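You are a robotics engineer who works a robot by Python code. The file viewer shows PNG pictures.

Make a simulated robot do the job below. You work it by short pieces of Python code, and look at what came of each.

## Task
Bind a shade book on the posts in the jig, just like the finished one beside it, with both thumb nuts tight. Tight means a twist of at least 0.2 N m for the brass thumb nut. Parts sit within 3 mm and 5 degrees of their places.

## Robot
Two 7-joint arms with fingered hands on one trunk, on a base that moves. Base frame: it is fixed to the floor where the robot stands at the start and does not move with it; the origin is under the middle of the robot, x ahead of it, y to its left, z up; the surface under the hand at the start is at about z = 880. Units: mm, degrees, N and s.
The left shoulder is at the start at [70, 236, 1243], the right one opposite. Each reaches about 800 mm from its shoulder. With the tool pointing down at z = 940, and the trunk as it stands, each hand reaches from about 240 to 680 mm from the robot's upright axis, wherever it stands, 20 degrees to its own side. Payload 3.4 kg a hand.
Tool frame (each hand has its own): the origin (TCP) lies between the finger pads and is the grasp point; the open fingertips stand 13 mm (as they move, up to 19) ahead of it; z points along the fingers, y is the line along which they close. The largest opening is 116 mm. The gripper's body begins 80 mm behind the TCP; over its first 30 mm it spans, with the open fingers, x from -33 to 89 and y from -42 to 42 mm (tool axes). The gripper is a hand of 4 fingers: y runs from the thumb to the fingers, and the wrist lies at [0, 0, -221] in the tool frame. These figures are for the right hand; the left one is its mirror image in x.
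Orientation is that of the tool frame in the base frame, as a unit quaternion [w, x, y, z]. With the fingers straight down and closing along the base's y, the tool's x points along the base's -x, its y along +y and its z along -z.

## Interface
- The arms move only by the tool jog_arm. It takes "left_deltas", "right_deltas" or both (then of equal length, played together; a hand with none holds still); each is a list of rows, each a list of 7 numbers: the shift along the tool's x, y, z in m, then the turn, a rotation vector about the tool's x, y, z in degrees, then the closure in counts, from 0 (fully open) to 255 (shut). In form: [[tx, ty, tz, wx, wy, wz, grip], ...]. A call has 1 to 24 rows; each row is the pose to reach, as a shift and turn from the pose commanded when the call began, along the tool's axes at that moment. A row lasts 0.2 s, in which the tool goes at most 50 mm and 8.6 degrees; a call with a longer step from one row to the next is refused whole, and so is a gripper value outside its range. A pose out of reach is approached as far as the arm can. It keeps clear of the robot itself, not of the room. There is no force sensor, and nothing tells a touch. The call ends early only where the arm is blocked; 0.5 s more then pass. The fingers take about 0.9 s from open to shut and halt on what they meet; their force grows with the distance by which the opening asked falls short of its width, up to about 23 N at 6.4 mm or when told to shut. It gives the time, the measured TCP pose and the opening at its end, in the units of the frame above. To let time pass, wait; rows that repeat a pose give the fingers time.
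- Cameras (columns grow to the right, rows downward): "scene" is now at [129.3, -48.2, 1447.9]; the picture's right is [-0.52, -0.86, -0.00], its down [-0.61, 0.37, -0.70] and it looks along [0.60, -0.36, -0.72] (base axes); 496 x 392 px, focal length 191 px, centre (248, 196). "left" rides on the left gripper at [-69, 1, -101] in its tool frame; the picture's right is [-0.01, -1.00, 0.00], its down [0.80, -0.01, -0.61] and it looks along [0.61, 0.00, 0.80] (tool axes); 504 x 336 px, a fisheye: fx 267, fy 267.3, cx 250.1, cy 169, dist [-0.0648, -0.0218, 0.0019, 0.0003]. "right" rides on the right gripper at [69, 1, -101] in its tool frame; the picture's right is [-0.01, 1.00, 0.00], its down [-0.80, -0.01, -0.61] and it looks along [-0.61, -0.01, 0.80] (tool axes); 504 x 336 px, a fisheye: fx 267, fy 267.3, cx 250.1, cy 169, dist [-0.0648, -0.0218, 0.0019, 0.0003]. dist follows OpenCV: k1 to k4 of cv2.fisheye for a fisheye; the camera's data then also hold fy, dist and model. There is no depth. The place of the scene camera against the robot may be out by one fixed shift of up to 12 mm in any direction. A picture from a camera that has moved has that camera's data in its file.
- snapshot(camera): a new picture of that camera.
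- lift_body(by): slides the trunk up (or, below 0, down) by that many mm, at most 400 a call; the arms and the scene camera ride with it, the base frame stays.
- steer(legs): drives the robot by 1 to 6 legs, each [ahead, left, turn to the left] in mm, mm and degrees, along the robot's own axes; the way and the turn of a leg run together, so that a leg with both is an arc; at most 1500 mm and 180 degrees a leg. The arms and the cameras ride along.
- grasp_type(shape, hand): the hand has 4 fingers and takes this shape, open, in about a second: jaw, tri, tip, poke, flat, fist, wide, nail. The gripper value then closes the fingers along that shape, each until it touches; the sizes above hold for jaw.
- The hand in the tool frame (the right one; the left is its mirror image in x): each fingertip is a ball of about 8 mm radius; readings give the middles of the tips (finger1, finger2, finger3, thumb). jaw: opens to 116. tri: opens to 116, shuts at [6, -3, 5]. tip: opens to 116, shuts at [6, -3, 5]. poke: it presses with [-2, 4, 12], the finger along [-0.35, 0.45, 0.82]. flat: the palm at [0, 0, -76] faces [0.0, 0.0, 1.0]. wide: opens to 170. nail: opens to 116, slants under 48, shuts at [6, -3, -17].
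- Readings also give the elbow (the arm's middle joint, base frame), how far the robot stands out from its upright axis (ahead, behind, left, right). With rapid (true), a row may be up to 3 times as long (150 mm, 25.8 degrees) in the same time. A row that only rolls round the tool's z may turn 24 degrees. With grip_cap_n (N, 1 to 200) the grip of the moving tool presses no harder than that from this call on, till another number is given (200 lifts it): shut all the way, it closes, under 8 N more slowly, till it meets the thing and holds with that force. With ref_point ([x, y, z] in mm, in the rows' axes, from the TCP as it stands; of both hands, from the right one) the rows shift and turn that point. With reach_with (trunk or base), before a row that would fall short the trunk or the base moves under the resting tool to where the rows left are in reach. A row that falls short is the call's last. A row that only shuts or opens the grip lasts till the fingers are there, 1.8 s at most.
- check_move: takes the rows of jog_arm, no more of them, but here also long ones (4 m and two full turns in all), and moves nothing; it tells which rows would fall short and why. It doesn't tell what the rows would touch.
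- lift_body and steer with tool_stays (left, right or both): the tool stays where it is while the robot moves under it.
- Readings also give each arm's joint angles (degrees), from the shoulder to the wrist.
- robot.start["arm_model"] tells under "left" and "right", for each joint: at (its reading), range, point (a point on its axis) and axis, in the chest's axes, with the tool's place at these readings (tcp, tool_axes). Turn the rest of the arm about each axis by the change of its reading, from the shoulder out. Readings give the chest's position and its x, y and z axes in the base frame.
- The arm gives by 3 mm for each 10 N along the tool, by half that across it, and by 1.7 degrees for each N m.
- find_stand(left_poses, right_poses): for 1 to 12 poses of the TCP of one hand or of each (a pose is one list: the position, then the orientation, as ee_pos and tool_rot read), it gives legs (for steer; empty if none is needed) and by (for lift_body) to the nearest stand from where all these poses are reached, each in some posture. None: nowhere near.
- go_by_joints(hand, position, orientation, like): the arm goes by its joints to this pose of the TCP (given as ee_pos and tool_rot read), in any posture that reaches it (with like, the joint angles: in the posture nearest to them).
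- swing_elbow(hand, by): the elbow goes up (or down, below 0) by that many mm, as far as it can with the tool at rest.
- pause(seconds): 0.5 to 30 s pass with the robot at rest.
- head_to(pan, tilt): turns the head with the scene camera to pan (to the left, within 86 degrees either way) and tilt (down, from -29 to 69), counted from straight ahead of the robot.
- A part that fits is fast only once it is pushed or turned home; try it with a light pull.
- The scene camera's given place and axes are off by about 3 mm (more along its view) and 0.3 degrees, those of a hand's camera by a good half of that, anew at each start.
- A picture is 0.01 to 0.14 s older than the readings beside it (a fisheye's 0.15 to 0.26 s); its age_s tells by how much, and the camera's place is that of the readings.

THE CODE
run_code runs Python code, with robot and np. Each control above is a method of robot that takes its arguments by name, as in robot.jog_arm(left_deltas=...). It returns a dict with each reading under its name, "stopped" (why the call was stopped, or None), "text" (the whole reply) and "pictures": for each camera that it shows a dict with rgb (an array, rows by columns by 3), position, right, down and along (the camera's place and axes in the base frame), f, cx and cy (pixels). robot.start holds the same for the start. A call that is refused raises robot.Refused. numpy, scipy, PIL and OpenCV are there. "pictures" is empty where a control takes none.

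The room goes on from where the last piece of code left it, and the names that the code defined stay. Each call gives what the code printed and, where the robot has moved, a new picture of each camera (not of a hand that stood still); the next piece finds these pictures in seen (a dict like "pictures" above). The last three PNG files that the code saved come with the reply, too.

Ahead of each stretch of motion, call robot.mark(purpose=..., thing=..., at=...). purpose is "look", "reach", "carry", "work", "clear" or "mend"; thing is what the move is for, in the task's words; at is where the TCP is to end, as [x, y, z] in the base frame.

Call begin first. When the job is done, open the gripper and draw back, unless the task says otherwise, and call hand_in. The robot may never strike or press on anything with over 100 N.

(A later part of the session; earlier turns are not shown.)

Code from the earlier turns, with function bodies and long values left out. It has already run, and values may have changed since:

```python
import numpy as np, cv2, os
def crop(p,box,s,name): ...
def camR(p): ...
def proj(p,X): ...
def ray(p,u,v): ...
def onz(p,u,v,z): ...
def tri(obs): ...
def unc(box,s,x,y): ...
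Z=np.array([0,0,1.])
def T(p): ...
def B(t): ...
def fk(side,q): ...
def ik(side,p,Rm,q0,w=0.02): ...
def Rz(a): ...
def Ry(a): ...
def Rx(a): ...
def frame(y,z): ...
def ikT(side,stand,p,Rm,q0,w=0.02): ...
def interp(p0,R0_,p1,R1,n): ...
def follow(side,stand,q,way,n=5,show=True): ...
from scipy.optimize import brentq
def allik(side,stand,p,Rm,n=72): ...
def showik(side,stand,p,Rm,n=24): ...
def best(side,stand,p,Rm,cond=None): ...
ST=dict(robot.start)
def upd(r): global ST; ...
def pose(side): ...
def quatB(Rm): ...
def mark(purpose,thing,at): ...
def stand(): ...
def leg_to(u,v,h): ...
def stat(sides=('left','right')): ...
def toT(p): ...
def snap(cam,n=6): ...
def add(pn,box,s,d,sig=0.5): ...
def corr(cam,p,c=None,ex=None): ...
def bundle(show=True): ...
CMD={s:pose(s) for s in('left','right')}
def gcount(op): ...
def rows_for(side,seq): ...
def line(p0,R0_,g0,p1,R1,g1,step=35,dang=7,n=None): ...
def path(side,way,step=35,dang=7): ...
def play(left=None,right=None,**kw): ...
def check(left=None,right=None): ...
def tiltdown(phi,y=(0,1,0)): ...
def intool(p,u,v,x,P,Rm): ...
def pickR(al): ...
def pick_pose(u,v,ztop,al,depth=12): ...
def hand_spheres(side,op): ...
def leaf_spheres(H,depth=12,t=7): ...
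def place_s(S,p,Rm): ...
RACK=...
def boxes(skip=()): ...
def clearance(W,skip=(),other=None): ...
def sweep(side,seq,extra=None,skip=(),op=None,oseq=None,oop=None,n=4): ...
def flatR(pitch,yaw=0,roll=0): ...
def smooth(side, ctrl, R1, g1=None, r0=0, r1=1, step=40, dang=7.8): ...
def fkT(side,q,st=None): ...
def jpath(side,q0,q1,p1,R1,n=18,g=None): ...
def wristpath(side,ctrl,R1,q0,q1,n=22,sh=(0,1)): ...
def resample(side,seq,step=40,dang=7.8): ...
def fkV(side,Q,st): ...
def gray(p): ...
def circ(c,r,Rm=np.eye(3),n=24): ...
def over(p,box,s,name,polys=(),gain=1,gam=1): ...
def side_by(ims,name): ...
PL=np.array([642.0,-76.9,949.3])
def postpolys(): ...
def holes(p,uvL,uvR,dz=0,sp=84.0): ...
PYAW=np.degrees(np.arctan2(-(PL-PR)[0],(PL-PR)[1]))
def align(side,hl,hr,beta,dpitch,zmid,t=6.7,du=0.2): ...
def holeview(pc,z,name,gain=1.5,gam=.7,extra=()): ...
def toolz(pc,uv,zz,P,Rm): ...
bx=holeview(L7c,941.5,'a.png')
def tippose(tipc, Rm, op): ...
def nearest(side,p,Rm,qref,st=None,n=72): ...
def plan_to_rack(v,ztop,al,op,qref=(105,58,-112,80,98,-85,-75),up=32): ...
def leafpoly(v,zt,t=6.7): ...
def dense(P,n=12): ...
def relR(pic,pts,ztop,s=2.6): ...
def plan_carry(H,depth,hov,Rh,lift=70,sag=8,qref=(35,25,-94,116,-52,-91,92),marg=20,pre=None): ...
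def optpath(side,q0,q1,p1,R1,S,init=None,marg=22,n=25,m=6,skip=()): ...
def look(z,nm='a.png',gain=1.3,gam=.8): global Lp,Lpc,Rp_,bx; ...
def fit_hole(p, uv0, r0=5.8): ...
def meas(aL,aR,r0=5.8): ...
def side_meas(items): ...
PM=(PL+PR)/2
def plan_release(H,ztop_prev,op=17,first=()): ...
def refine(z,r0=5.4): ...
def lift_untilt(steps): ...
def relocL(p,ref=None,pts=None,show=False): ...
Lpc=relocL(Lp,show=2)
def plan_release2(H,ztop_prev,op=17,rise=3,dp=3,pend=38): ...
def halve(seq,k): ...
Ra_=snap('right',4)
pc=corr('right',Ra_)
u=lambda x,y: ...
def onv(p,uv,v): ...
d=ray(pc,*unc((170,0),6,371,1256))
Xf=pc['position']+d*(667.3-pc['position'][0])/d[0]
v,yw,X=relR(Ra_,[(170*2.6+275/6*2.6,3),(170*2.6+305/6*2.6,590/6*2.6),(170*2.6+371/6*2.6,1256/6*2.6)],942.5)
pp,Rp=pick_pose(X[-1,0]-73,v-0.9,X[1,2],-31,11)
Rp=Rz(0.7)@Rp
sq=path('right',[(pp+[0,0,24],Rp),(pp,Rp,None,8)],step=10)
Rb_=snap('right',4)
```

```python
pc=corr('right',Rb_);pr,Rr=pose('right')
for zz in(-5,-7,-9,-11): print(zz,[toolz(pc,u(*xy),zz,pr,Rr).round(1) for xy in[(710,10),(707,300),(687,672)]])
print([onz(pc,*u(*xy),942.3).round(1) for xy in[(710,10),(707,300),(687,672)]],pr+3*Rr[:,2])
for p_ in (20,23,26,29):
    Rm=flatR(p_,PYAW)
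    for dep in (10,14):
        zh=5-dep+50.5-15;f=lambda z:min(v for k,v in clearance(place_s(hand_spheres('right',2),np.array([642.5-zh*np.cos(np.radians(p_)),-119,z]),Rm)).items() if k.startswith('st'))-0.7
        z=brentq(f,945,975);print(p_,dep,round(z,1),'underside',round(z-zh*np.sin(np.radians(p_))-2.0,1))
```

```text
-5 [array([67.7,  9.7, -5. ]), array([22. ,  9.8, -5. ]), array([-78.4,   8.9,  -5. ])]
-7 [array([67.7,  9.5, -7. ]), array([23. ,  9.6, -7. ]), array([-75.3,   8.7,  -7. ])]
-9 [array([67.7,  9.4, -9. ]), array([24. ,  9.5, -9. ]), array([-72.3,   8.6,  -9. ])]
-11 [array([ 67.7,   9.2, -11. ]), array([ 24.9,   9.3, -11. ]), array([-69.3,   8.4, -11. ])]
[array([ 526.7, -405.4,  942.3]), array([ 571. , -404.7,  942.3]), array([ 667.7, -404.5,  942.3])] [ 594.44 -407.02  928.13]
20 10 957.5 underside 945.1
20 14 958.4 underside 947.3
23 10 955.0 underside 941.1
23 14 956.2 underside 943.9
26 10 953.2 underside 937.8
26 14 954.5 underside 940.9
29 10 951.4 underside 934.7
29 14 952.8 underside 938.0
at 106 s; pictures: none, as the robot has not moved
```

```python
up=lift_untilt([(6,-31,0),(13,-31,-0.5),(20,-31,-1),(30,-31,-3),(48,-30,-7),(72,-27,-10)])
RACK.pop('title')
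sweep('right',up,op=3)
hov=np.array([617,-118,985.]);Rh=flatR(25,PYAW)
sq=plan_carry(50.5,14,hov,Rh,pre=up,qref=(46,24,-85,112,-15,-87,85));r=check(right=sq[:24])
mark('carry','black title leaf',(618,-119,957))
if 'every row is in reach' in r['text']:
    r=play(right=sq[:6]);stat(['right']);Rb_=snap('right',4);over(Rb_,(0,0,504,336),2,'a.png',gain=1.5,gam=.7)
```

```text
clear: [('purple', (6.4, 0)), ('rack', (26.5, 0)), ('slots', (27.4, 0)), ('gray', (30.9, 0))]
[ 66.  64. -64.  83. 105. -85. -75.] [ 48.  23. -82. 111. -13. -85.  83.]
[ 594. -408. 1050.] [ 0.03  0.45 -0.89] [ 68.  64. -60.  86. 105. -89. -65.]
[ 600. -368. 1068.] [ 0.16  0.42 -0.89] [ 65.  64. -55.  97.  98. -83. -44.]
[ 607. -319. 1054.] [ 0.3   0.37 -0.88] [ 60.  62. -54. 108.  85. -75. -22.]
[ 610. -274. 1039.] [ 0.45  0.32 -0.83] [ 56.  58. -55. 117.  67. -70.   2.]
[ 609. -233. 1026.] [ 0.58  0.26 -0.77] [ 53.  52. -59. 123.  47. -70.  25.]
[ 606. -194. 1013.] [ 0.7   0.2  -0.68] [ 51.  45. -65. 125.  26. -74.  46.]
[ 606. -156.  999.] [ 0.82  0.12 -0.57] [ 49.  35. -74. 122.   5. -79.  65.]
[ 617. -118.  985.] [ 0.91  0.01 -0.42] [ 48.  23. -82. 111. -13. -85.  83.]
6 14
clear: [('purple', (9.0, 1)), ('pL', (16.1, 13)), ('pR', (16.3, 13)), ('other', (16.7, 10))]
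every row is in reach
right fingertips at the last pose, as now bent (base frame): [[544.0, -319.0, 991.0], [531.0, -355.0, 991.0], [524.0, -352.0, 976.0], [538.0, -317.0, 977.0]]
right err [ 0.6 -1.4  0.7] [ 0.05 -0.1  -0.05] open 5.1
t 108.2 stand [  94.3 -103.    -0.6 1239.7]
right [ 593.  -416.6 1006.5] x [-1.   -0.01 -0.  ] z [-0.    0.46 -0.89] open 5.1 q [64.4, 65.2, -62.2, 85.6, 105.0, -85.6, -73.8] elbow [ 289. -579. 1195.]
at 108 s; pictures: scene, right, a.png
```

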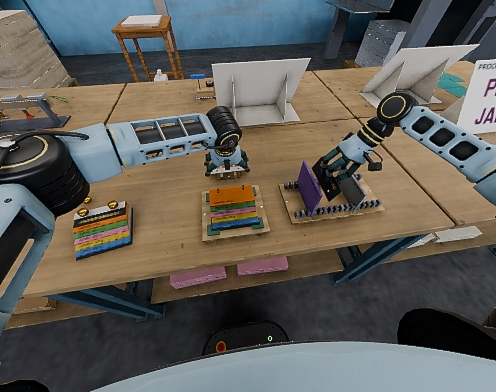

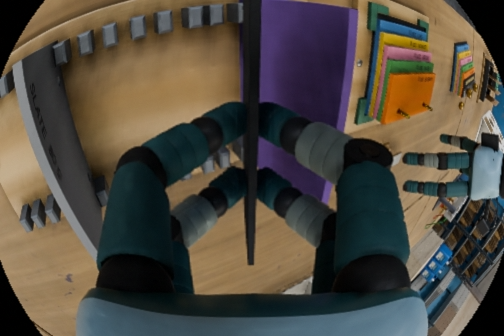

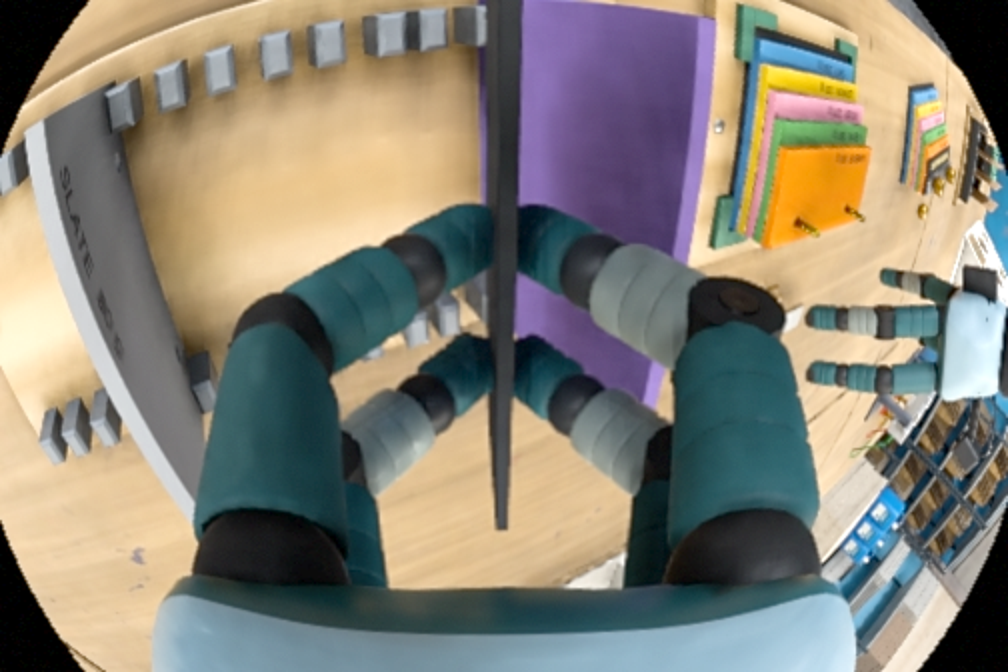

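```python
p0=CMD['right'][0]
sq=plan_carry(50.5,16,hov,Rh,pre=path('right',[(p0+[0,-2,32],None,None,32)]),qref=(46,24,-85,112,-15,-87,85),marg=24);r=check(right=sq[:24])
if 'every row is in reach' in r['text']:
    r=play(right=sq+[sq[-1]]);stat(['right']);look(974,gain=3,gam=.7);over(Lp,(110,130,390,300),4,'c.png',gain=1.6,gam=.7)
```

```text
[ 65.  63. -56.  83. 103. -92. -73.] [ 49.  23. -82. 111. -13. -86.  83.]
[ 596. -392. 1062.] [ 0.06  0.46 -0.89] [ 65.  63. -53.  89. 102. -90. -61.]
[ 602. -346. 1065.] [ 0.19  0.42 -0.88] [ 61.  62. -50. 101.  94. -82. -40.]
[ 606. -303. 1052.] [ 0.34  0.37 -0.86] [ 56.  60. -50. 111.  81. -75. -18.]
[ 608. -262. 1038.] [ 0.48  0.32 -0.82] [ 53.  56. -52. 119.  64. -71.   4.]
[ 606. -225. 1026.] [ 0.6   0.26 -0.75] [ 51.  51. -57. 124.  44. -72.  26.]
[ 602. -189. 1013.] [ 0.72  0.19 -0.67] [ 49.  44. -65. 126.  23. -75.  47.]
[ 603. -155. 1000.] [ 0.82  0.11 -0.56] [ 48.  35. -74. 123.   4. -81.  66.]
[ 617. -118.  985.] [ 0.91  0.01 -0.42] [ 49.  23. -82. 111. -13. -86.  83.]
2 13
clear: [('purple', (12.1, 0)), ('pL', (16.5, 12)), ('pR', (16.6, 12)), ('other', (18.4, 12))]
every row is in reach
right fingertips at the last pose, as now bent (base frame): [[542.0, -319.0, 990.0], [530.0, -355.0, 989.0], [525.0, -353.0, 976.0], [538.0, -317.0, 977.0]]
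right err [-0.1  1.4  1.1] [0.34 0.02 0.23] open 5.2
t 111.9 stand [  94.2 -103.    -0.6 1243. ]
right [ 616.9 -116.6  986.1] x [-0.01  1.    0.01] z [ 0.91  0.02 -0.42] open 5.2 q [45.9, 22.1, -79.9, 112.1, -15.0, -85.9, 80.8] elbow [ 360. -417. 1062.]
reloc 14 [-0.35  0.75  0.15  0.03 -0.1   0.05] rms px 0.21
[(163, 226, 199, 262), (306, 226, 342, 262)]
at 112 s; pictures: scene, right, a.png, b.png, c.png
```

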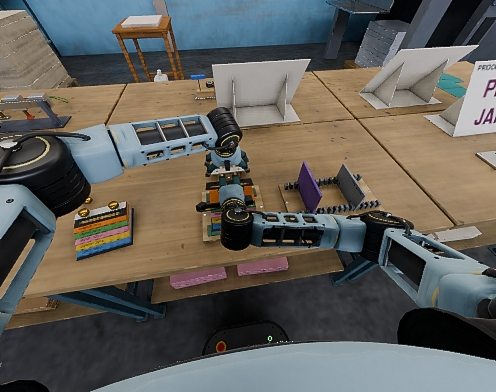

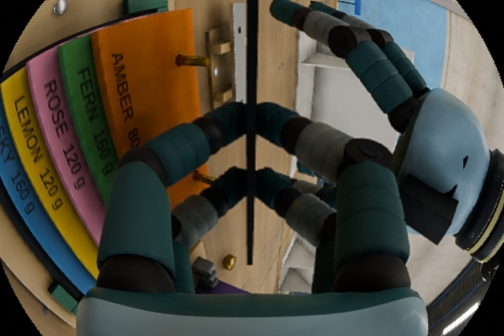

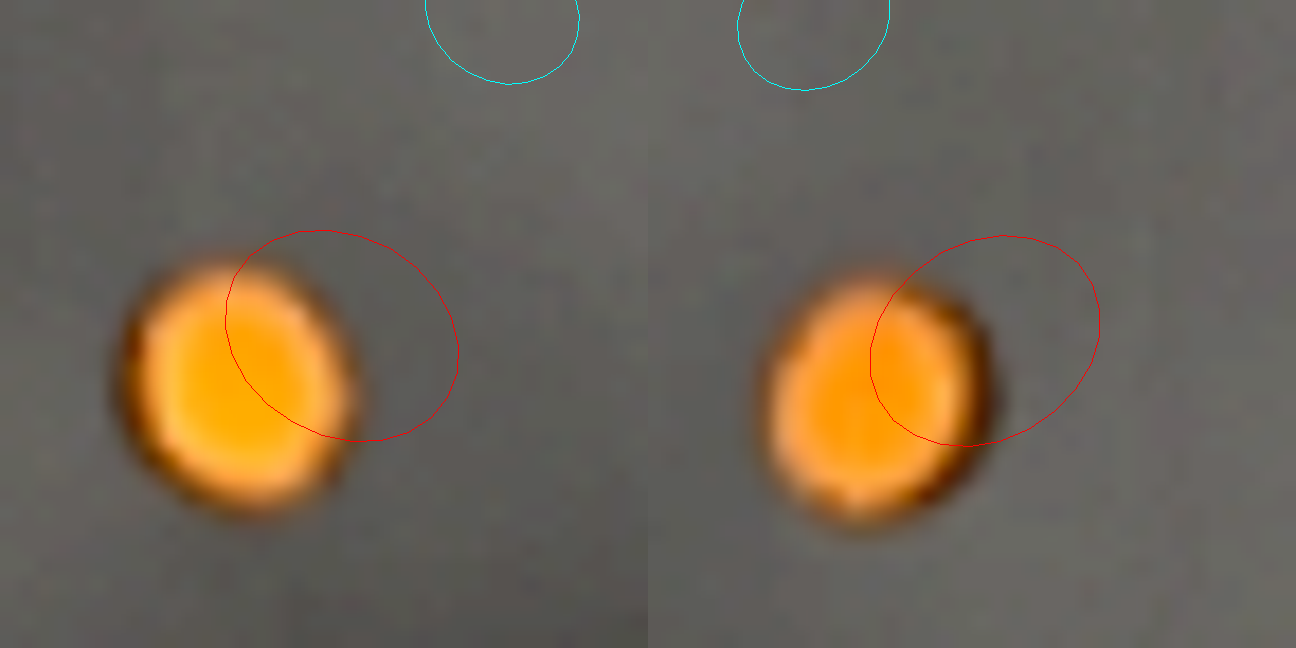

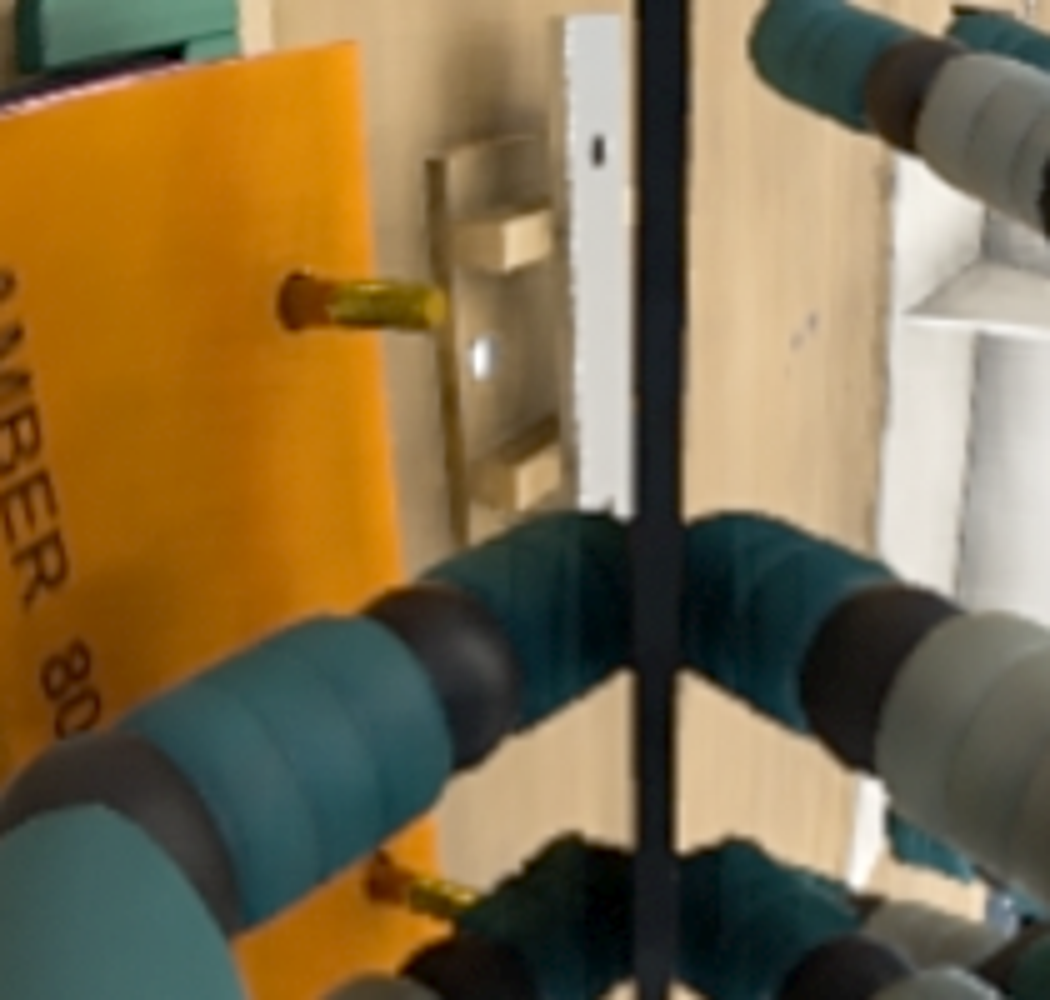

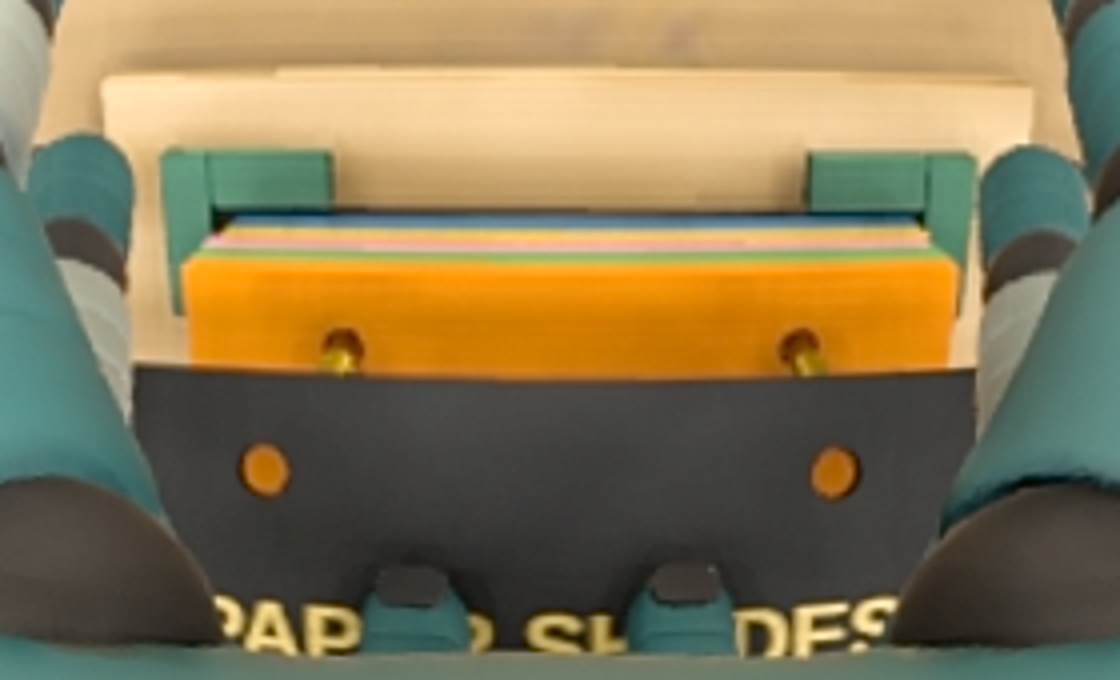

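```python
hl,hr=holes(Lpc,unc(bx[0],18,236,391),unc(bx[1],18,881-648,406));print(hl,hr)
pr,Rr=pose('right');print(Rr.T@(hl-pr),Rr.T@(hr-pr),Rr.T@(PL-pr))
side_meas([('tip',(437,305),39),('near under',(638,200),-11),('near top',(687,200),-11),('orange top',(298,300),47)])
p1,R1_=align('right',hl,hr,25.5,-1,953.5,t=3,du=0.4)
sq=path('right',[(p1,R1_)],step=6);sweep('right',sq,op=3);r=play(right=sq+[sq[-1]])
look(955,gain=3,gam=.7);print(CMD['right'][0])
```

```text
[640.08 -73.3  974.87] [ 641.13 -157.3   974.87]
[42.84 -0.32 26.48] [-41.16   0.05  26.09] [ 39.05 -24.13  39.65]
tip [ 34.4 -22.2  39. ]
near under [ 53.6   0.2 -11. ]
near top [ 53.6   3.5 -11. ]
orange top [ 34.5 -39.9  47. ]
hole mid [ 639.96 -115.3   973.52] off [-2.89  3.6  20.02] yaw err 0.1
clear: [('st4', (9.0, 3)), ('st3', (9.9, 3)), ('st2', (16.5, 3)), ('pR', (18.4, 3))]
right err [-0.5  0.5 -0.2] [ 0.25  0.11 -0.02] open 5.2
reloc 14 [-0.33  0.06  0.24  0.08 -0.07  0.08] rms px 0.29
[(169, 212, 205, 248), (298, 213, 334, 249)]
[ 619.69 -121.56  964.58]
at 113 s; pictures: scene, right, a.png, b.png
```

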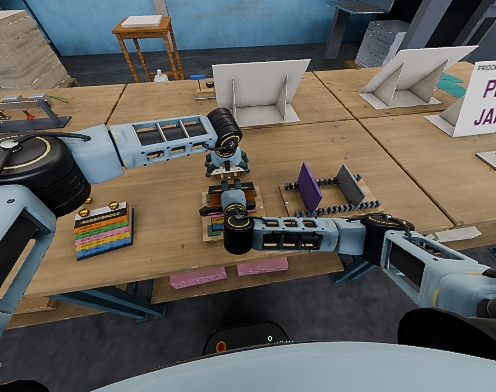

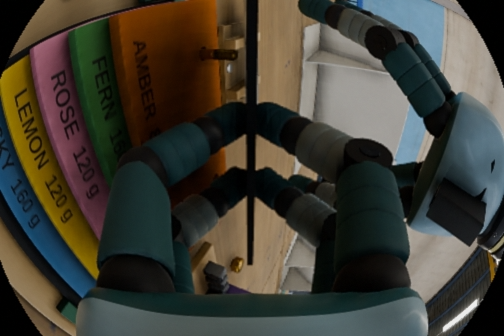

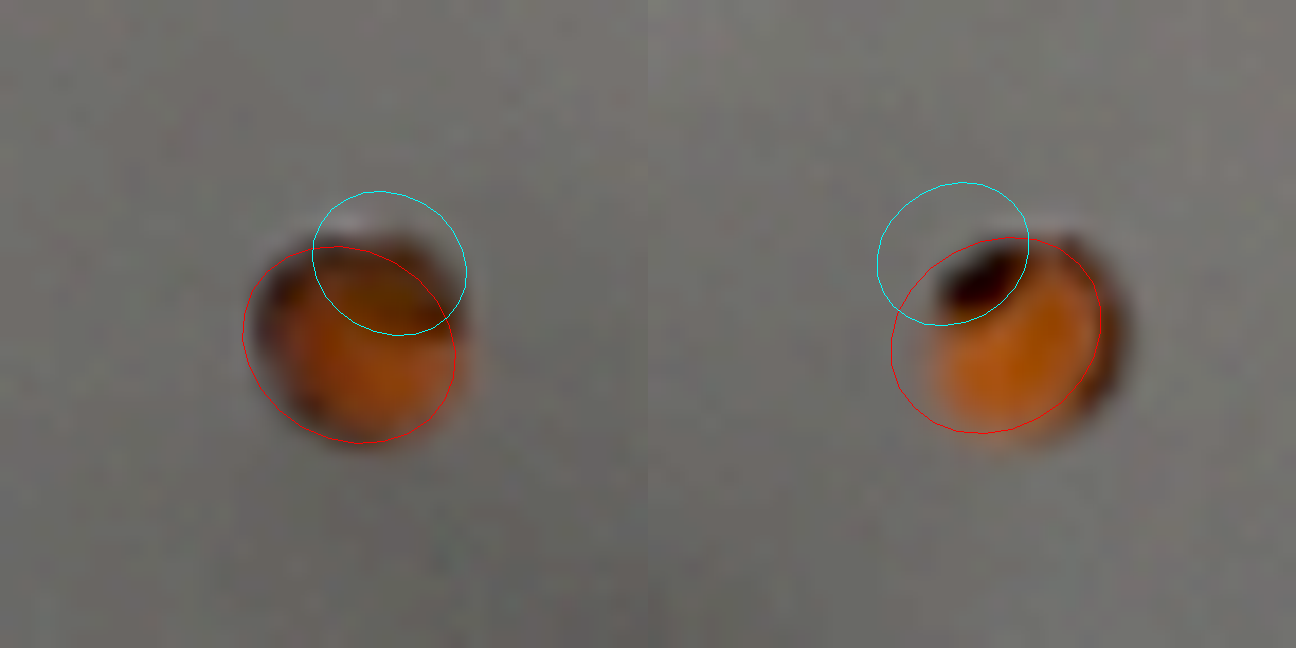

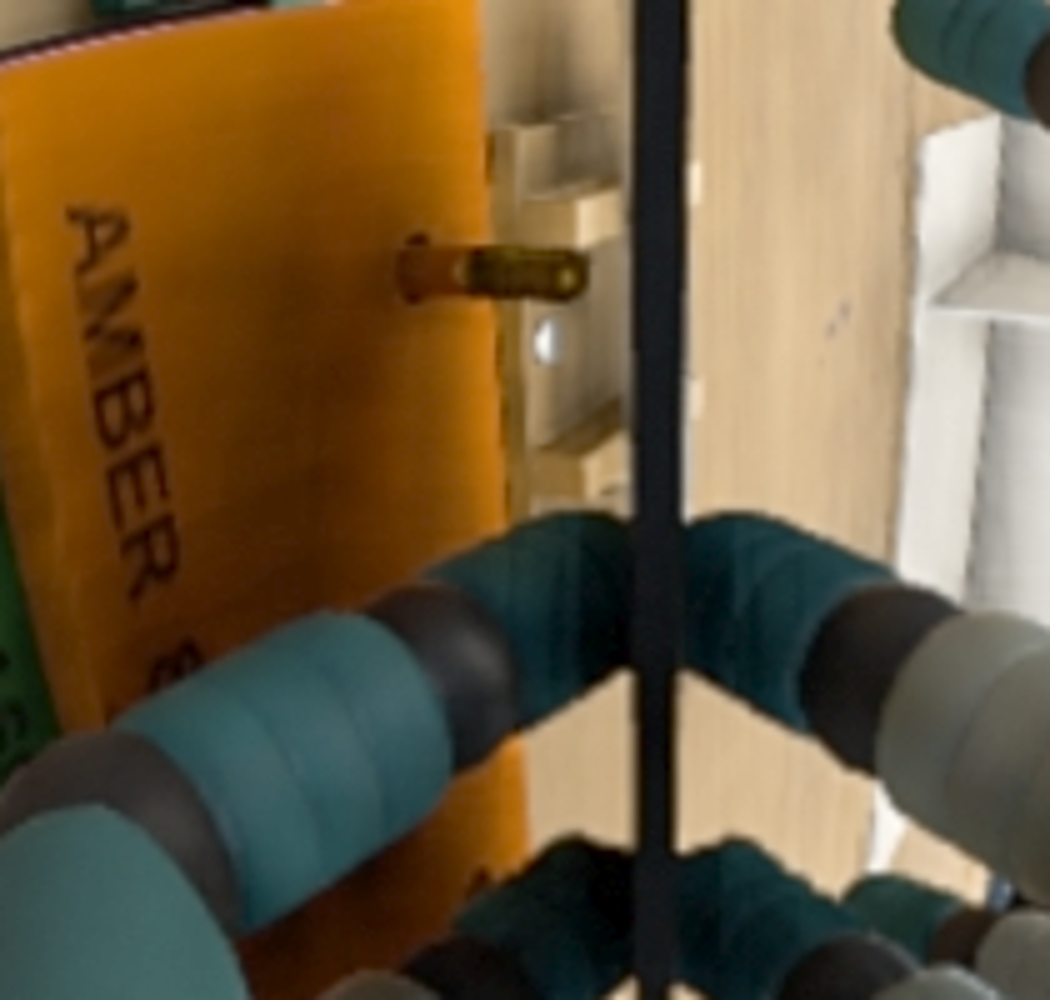

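```python
hl,hr=holes(Lpc,unc(bx[0],18,361,342),unc(bx[1],18,1026-648,342));print(hl,hr)
p1,R1_=align('right',hl,hr,24.5,0,951.5,t=3,du=0.4);R1_=CMD['right'][1];p0=CMD['right'][0]
m=(hl+hr)/2-1.5*(Ry(24.5)@Z);d=np.array([PM[0]+0.4-m[0],PM[1]-m[1],0]);print(d)
sq=path('right',[(p0+d-[0,0,2.5],None,None,4)]);r=play(right=sq+[sq[-1]])
look(953,gain=3,gam=.7)
```

```text
[642.76 -77.72 956.21] [ 643.19 -161.71  956.21]
hole mid [ 642.35 -119.71  954.84] off [-0.5  -0.81  3.34] yaw err -0.32
[0.5  0.81 0.  ]
right err [0.  0.2 1.6] [0.12 0.2  0.01] open 5.2
reloc 14 [-0.54  0.47  0.24 -0.01 -0.14  0.04] rms px 0.18
[(170, 211, 206, 247), (298, 211, 334, 247)]
at 114 s; pictures: scene, a.png, b.png
```

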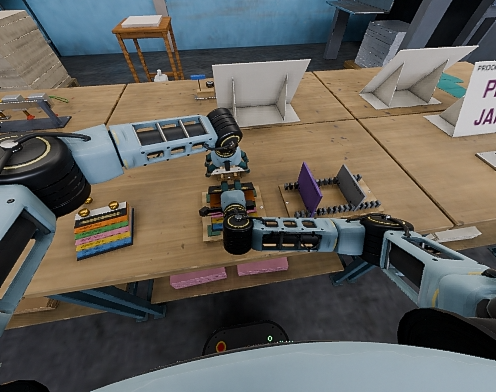

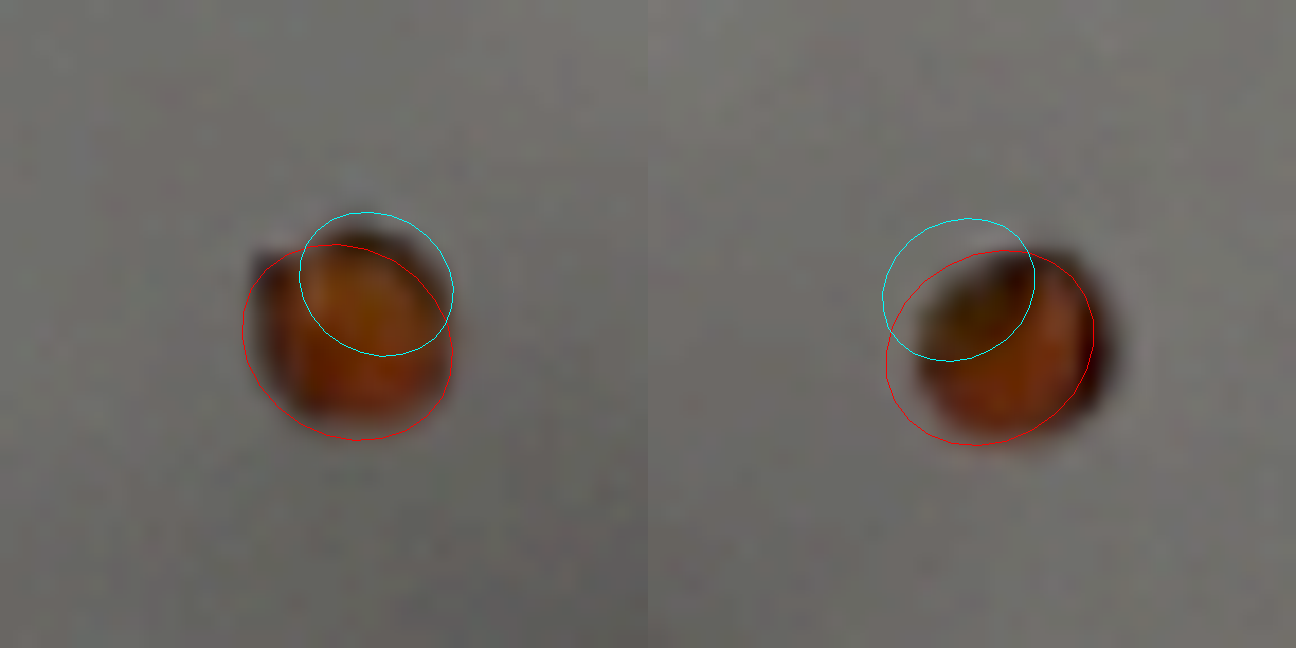

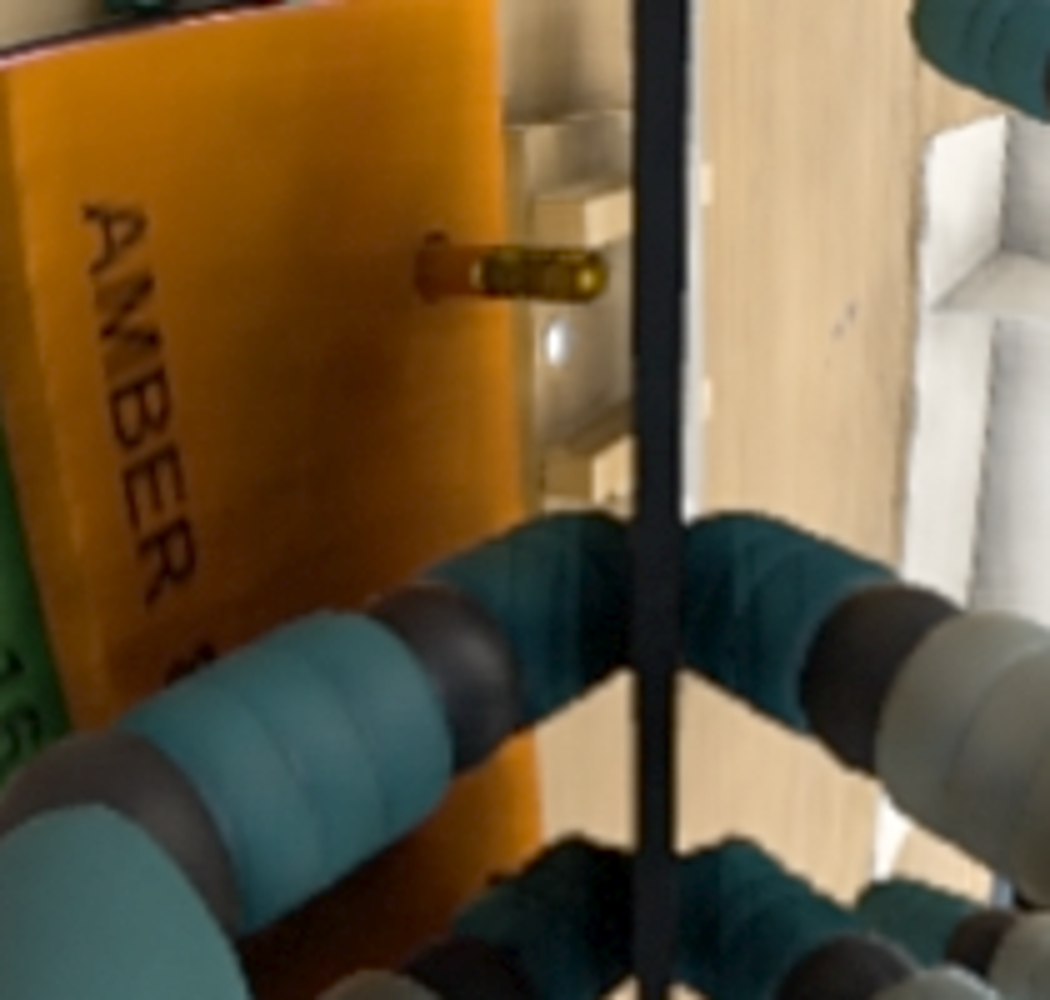

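```python
hl,hr=holes(Lpc,unc(bx[0],18,355,333),unc(bx[1],18,1020-648,347));print(hl,hr)
p0=CMD['right'][0];m=(hl+hr)/2-1.5*(Ry(24.5)@Z);d=np.array([PM[0]+0.4-m[0],PM[1]-m[1],0]);print(d)
sq=path('right',[(p0+d-[0,0,1.5],None,None,4),(p0+d-[0.2,0,7.5],None,None,2)]);sweep('right',sq,op=3);r=play(right=sq+[sq[-1]]);stat(['right'])
look(946.5,gain=3,gam=.7)
```

```text
[643.12 -77.63 954.46] [ 643.61 -161.62  954.46]
[0.1  0.73 0.  ]
clear: [('st4', (-0.7, 4)), ('st3', (-0.1, 4)), ('st2', (6.5, 4)), ('st1', (12.6, 4))]
right err [-0.9 -0.8  2.3] [0.29 0.   0.09] open 5.3
t 114.9 stand [  94.2 -103.    -0.6 1243.3]
right [ 619.2 -120.8  956.9] x [-0.01  1.    0.01] z [ 0.91  0.01 -0.41] open 5.3 q [44.3, 22.4, -82.7, 107.9, -19.0, -82.5, 85.0] elbow [ 350. -419. 1057.]
reloc 14 [-1.82  0.64 -1.09  0.07 -0.08 -0.06] rms px 0.28
[(172, 206, 208, 242), (296, 207, 332, 243)]
at 115 s; pictures: scene, right, a.png, b.png
```

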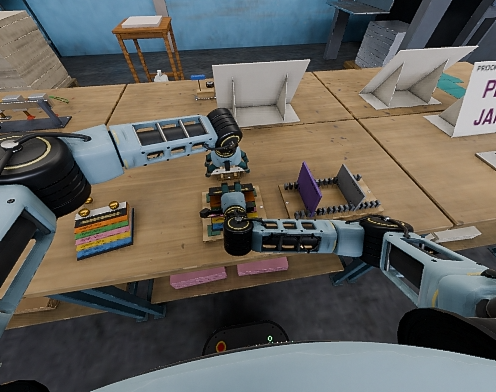

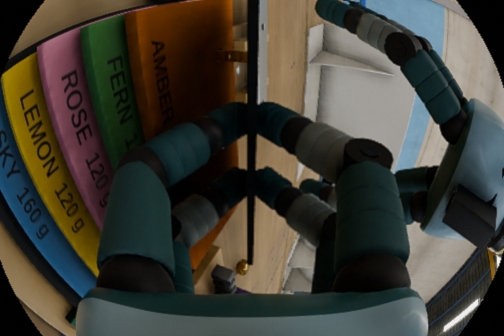

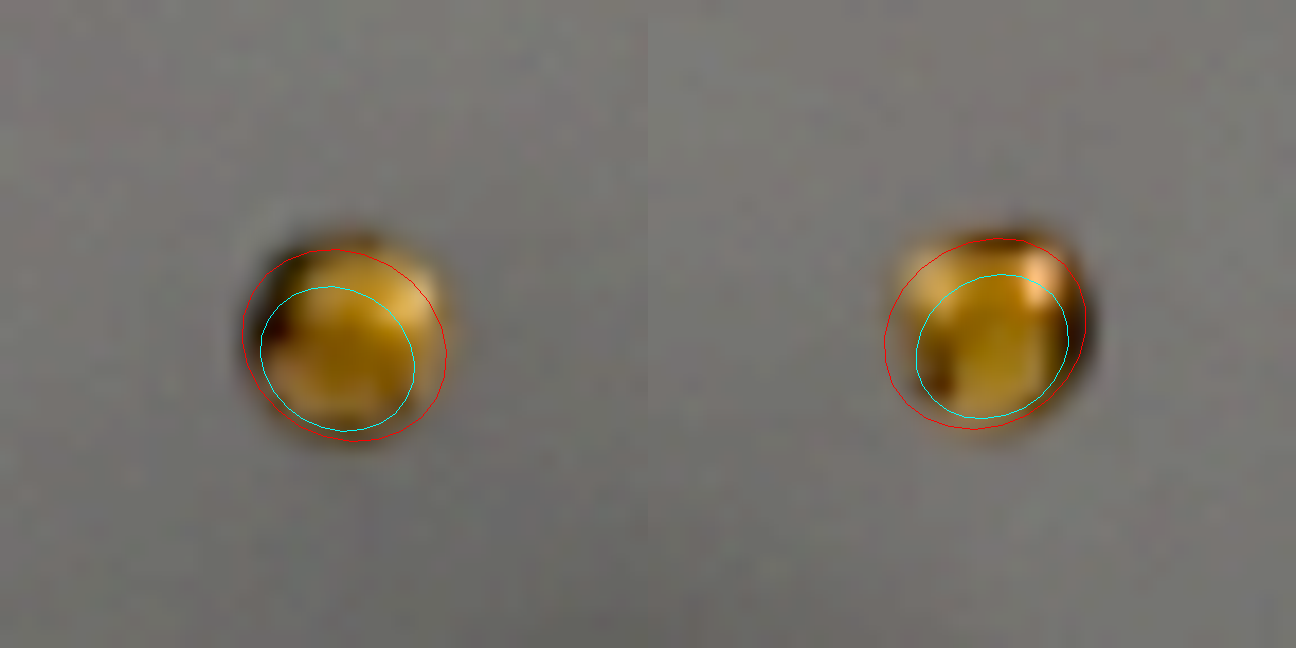

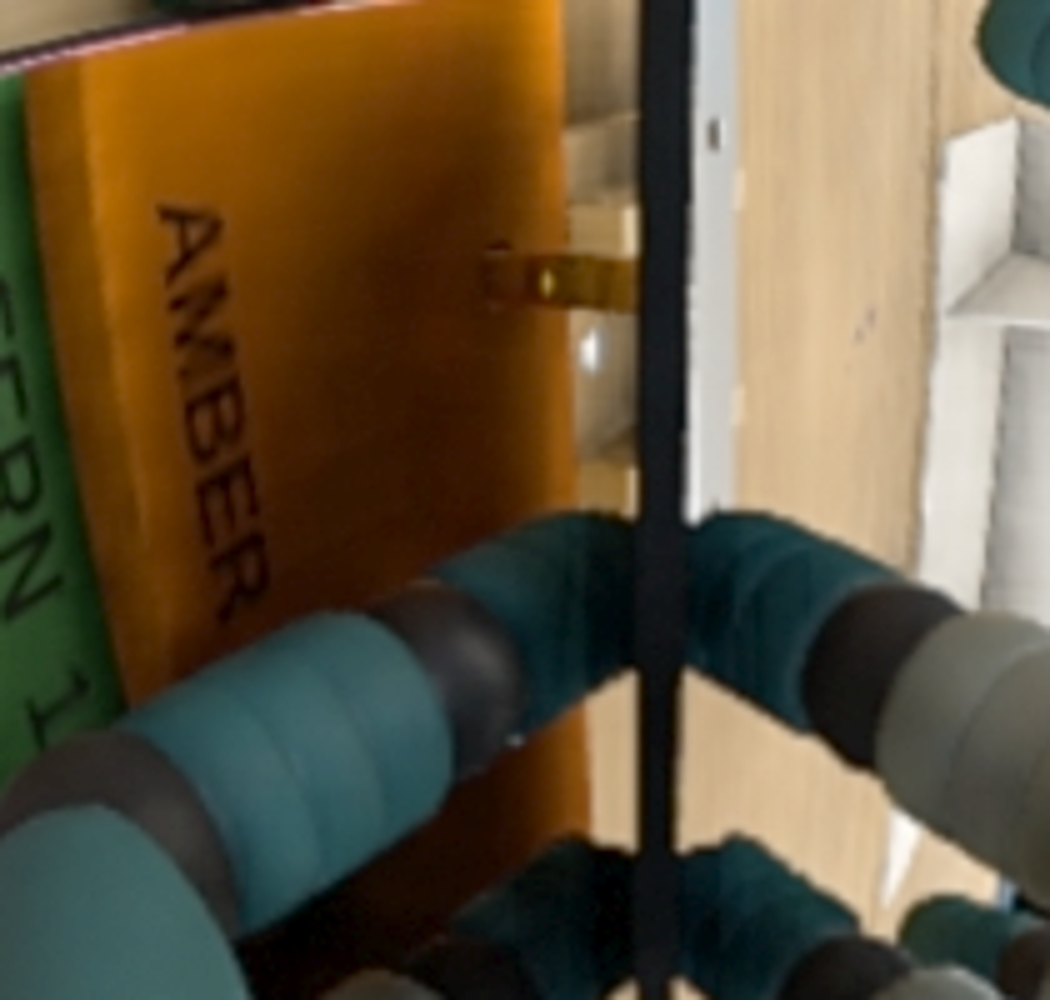

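```python
sq,n=plan_release2(50.5,927.9,op=14,rise=3,dp=4,pend=39);r=check(right=sq)
if 'every row is in reach' in r['text']:
    r=play(right=sq[:n])
    R9=snap('right',4);over(R9,(0,0,504,336),2.4,'b.png',gain=1.5,gam=.7)
    L9=snap('left',4);over(L9,(110,130,390,300),4,'a.png',gain=1.5,gam=.8)
```

```text
clear: [('st4', (1.9, 0)), ('st3', (4.6, 0)), ('st2', (10.6, 0)), ('pR', (15.9, 5))]
every row is in reach
right fingertips at the last pose, as now bent (base frame): [[525.0, -314.0, 957.0], [511.0, -349.0, 956.0], [503.0, -346.0, 946.0], [518.0, -311.0, 947.0]]
right err [0.4 0.1 0.1] [0.04 0.27 0.25] open 11.9
at 117 s; pictures: scene, right, b.png, a.png
```

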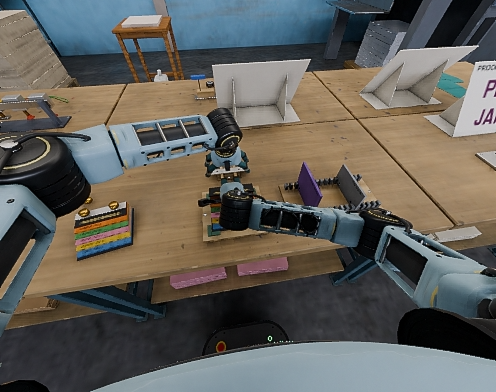

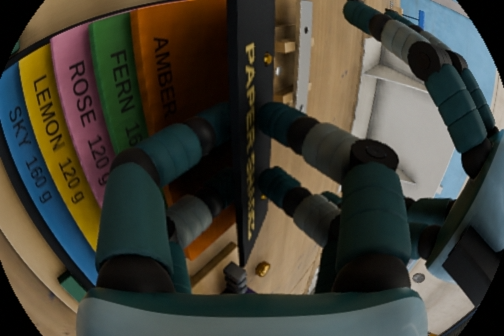

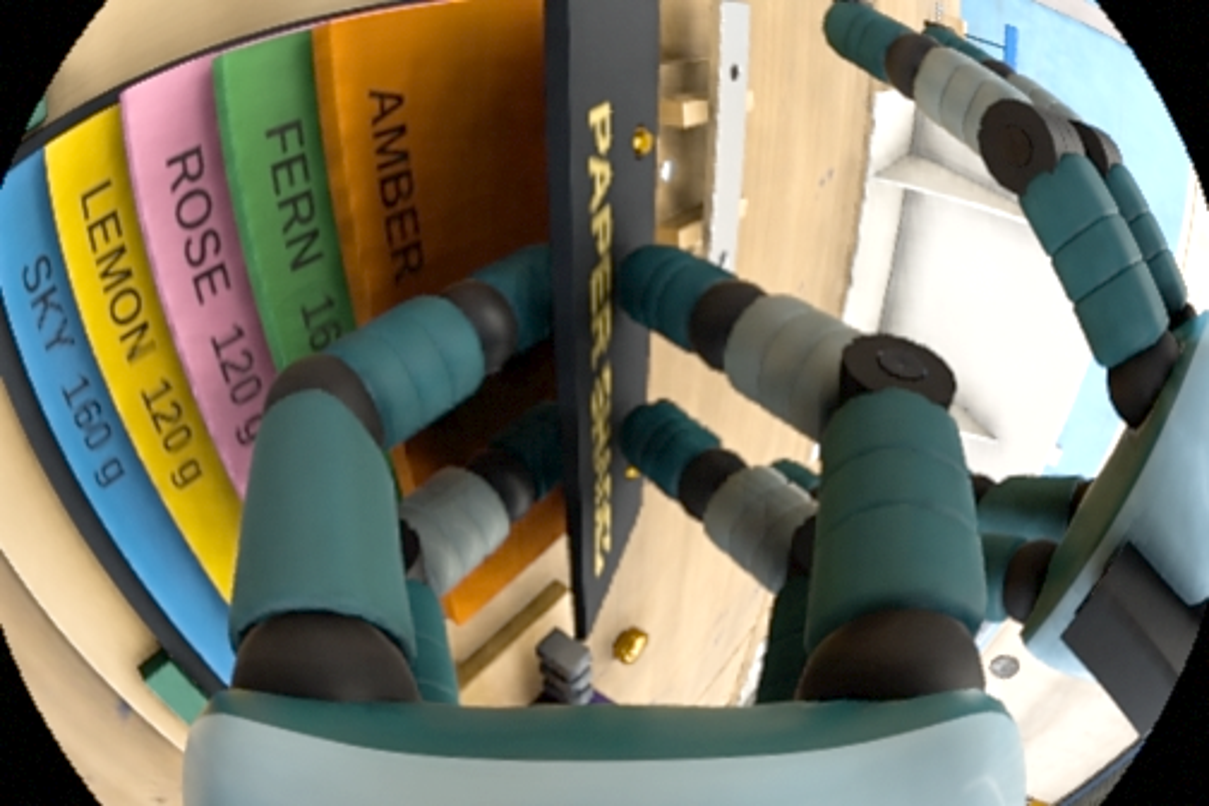

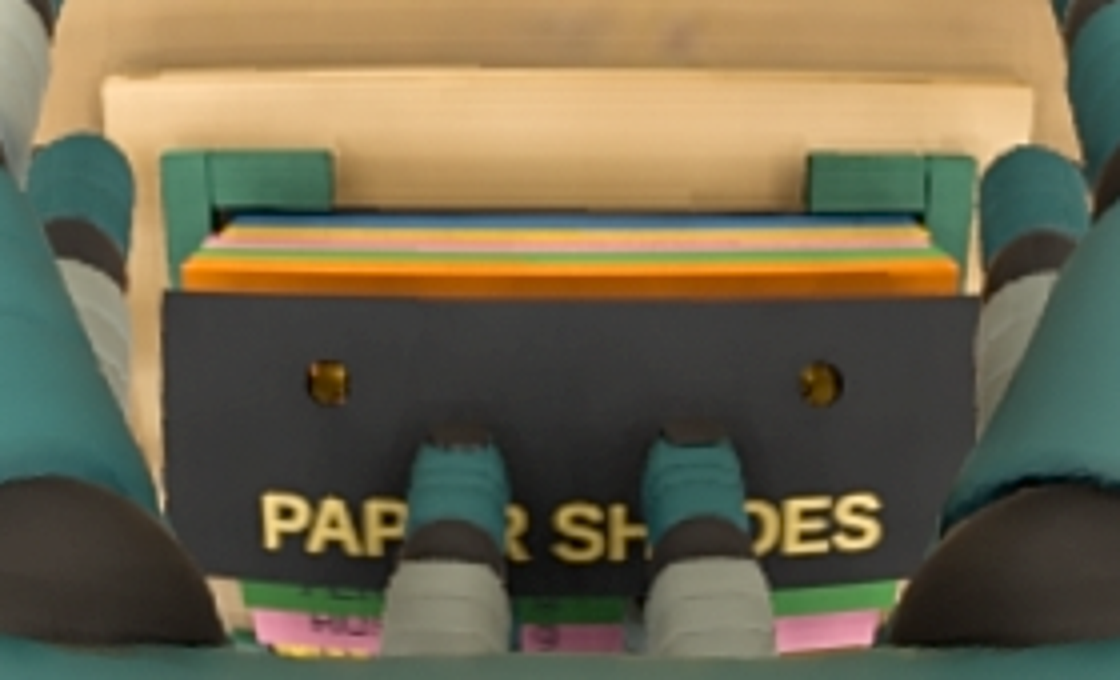

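```python
mark('clear','black title leaf',sq[-1][0])
s2=path('right',[(sq[-1][0],None,None,4.5)])
r=play(right=s2)
R9=snap('right',4);over(R9,(0,0,504,336),2.4,'b.png',gain=1.5,gam=.7)
L9=snap('left',6);over(L9,(110,130,390,300),4,'a.png',gain=1.5,gam=.8)
```

```text
right err [ 2.9 -0.8  0.3] [-0.08  0.1   0.2 ] open 13.4
at 118 s; pictures: scene, right, b.png, a.png
```

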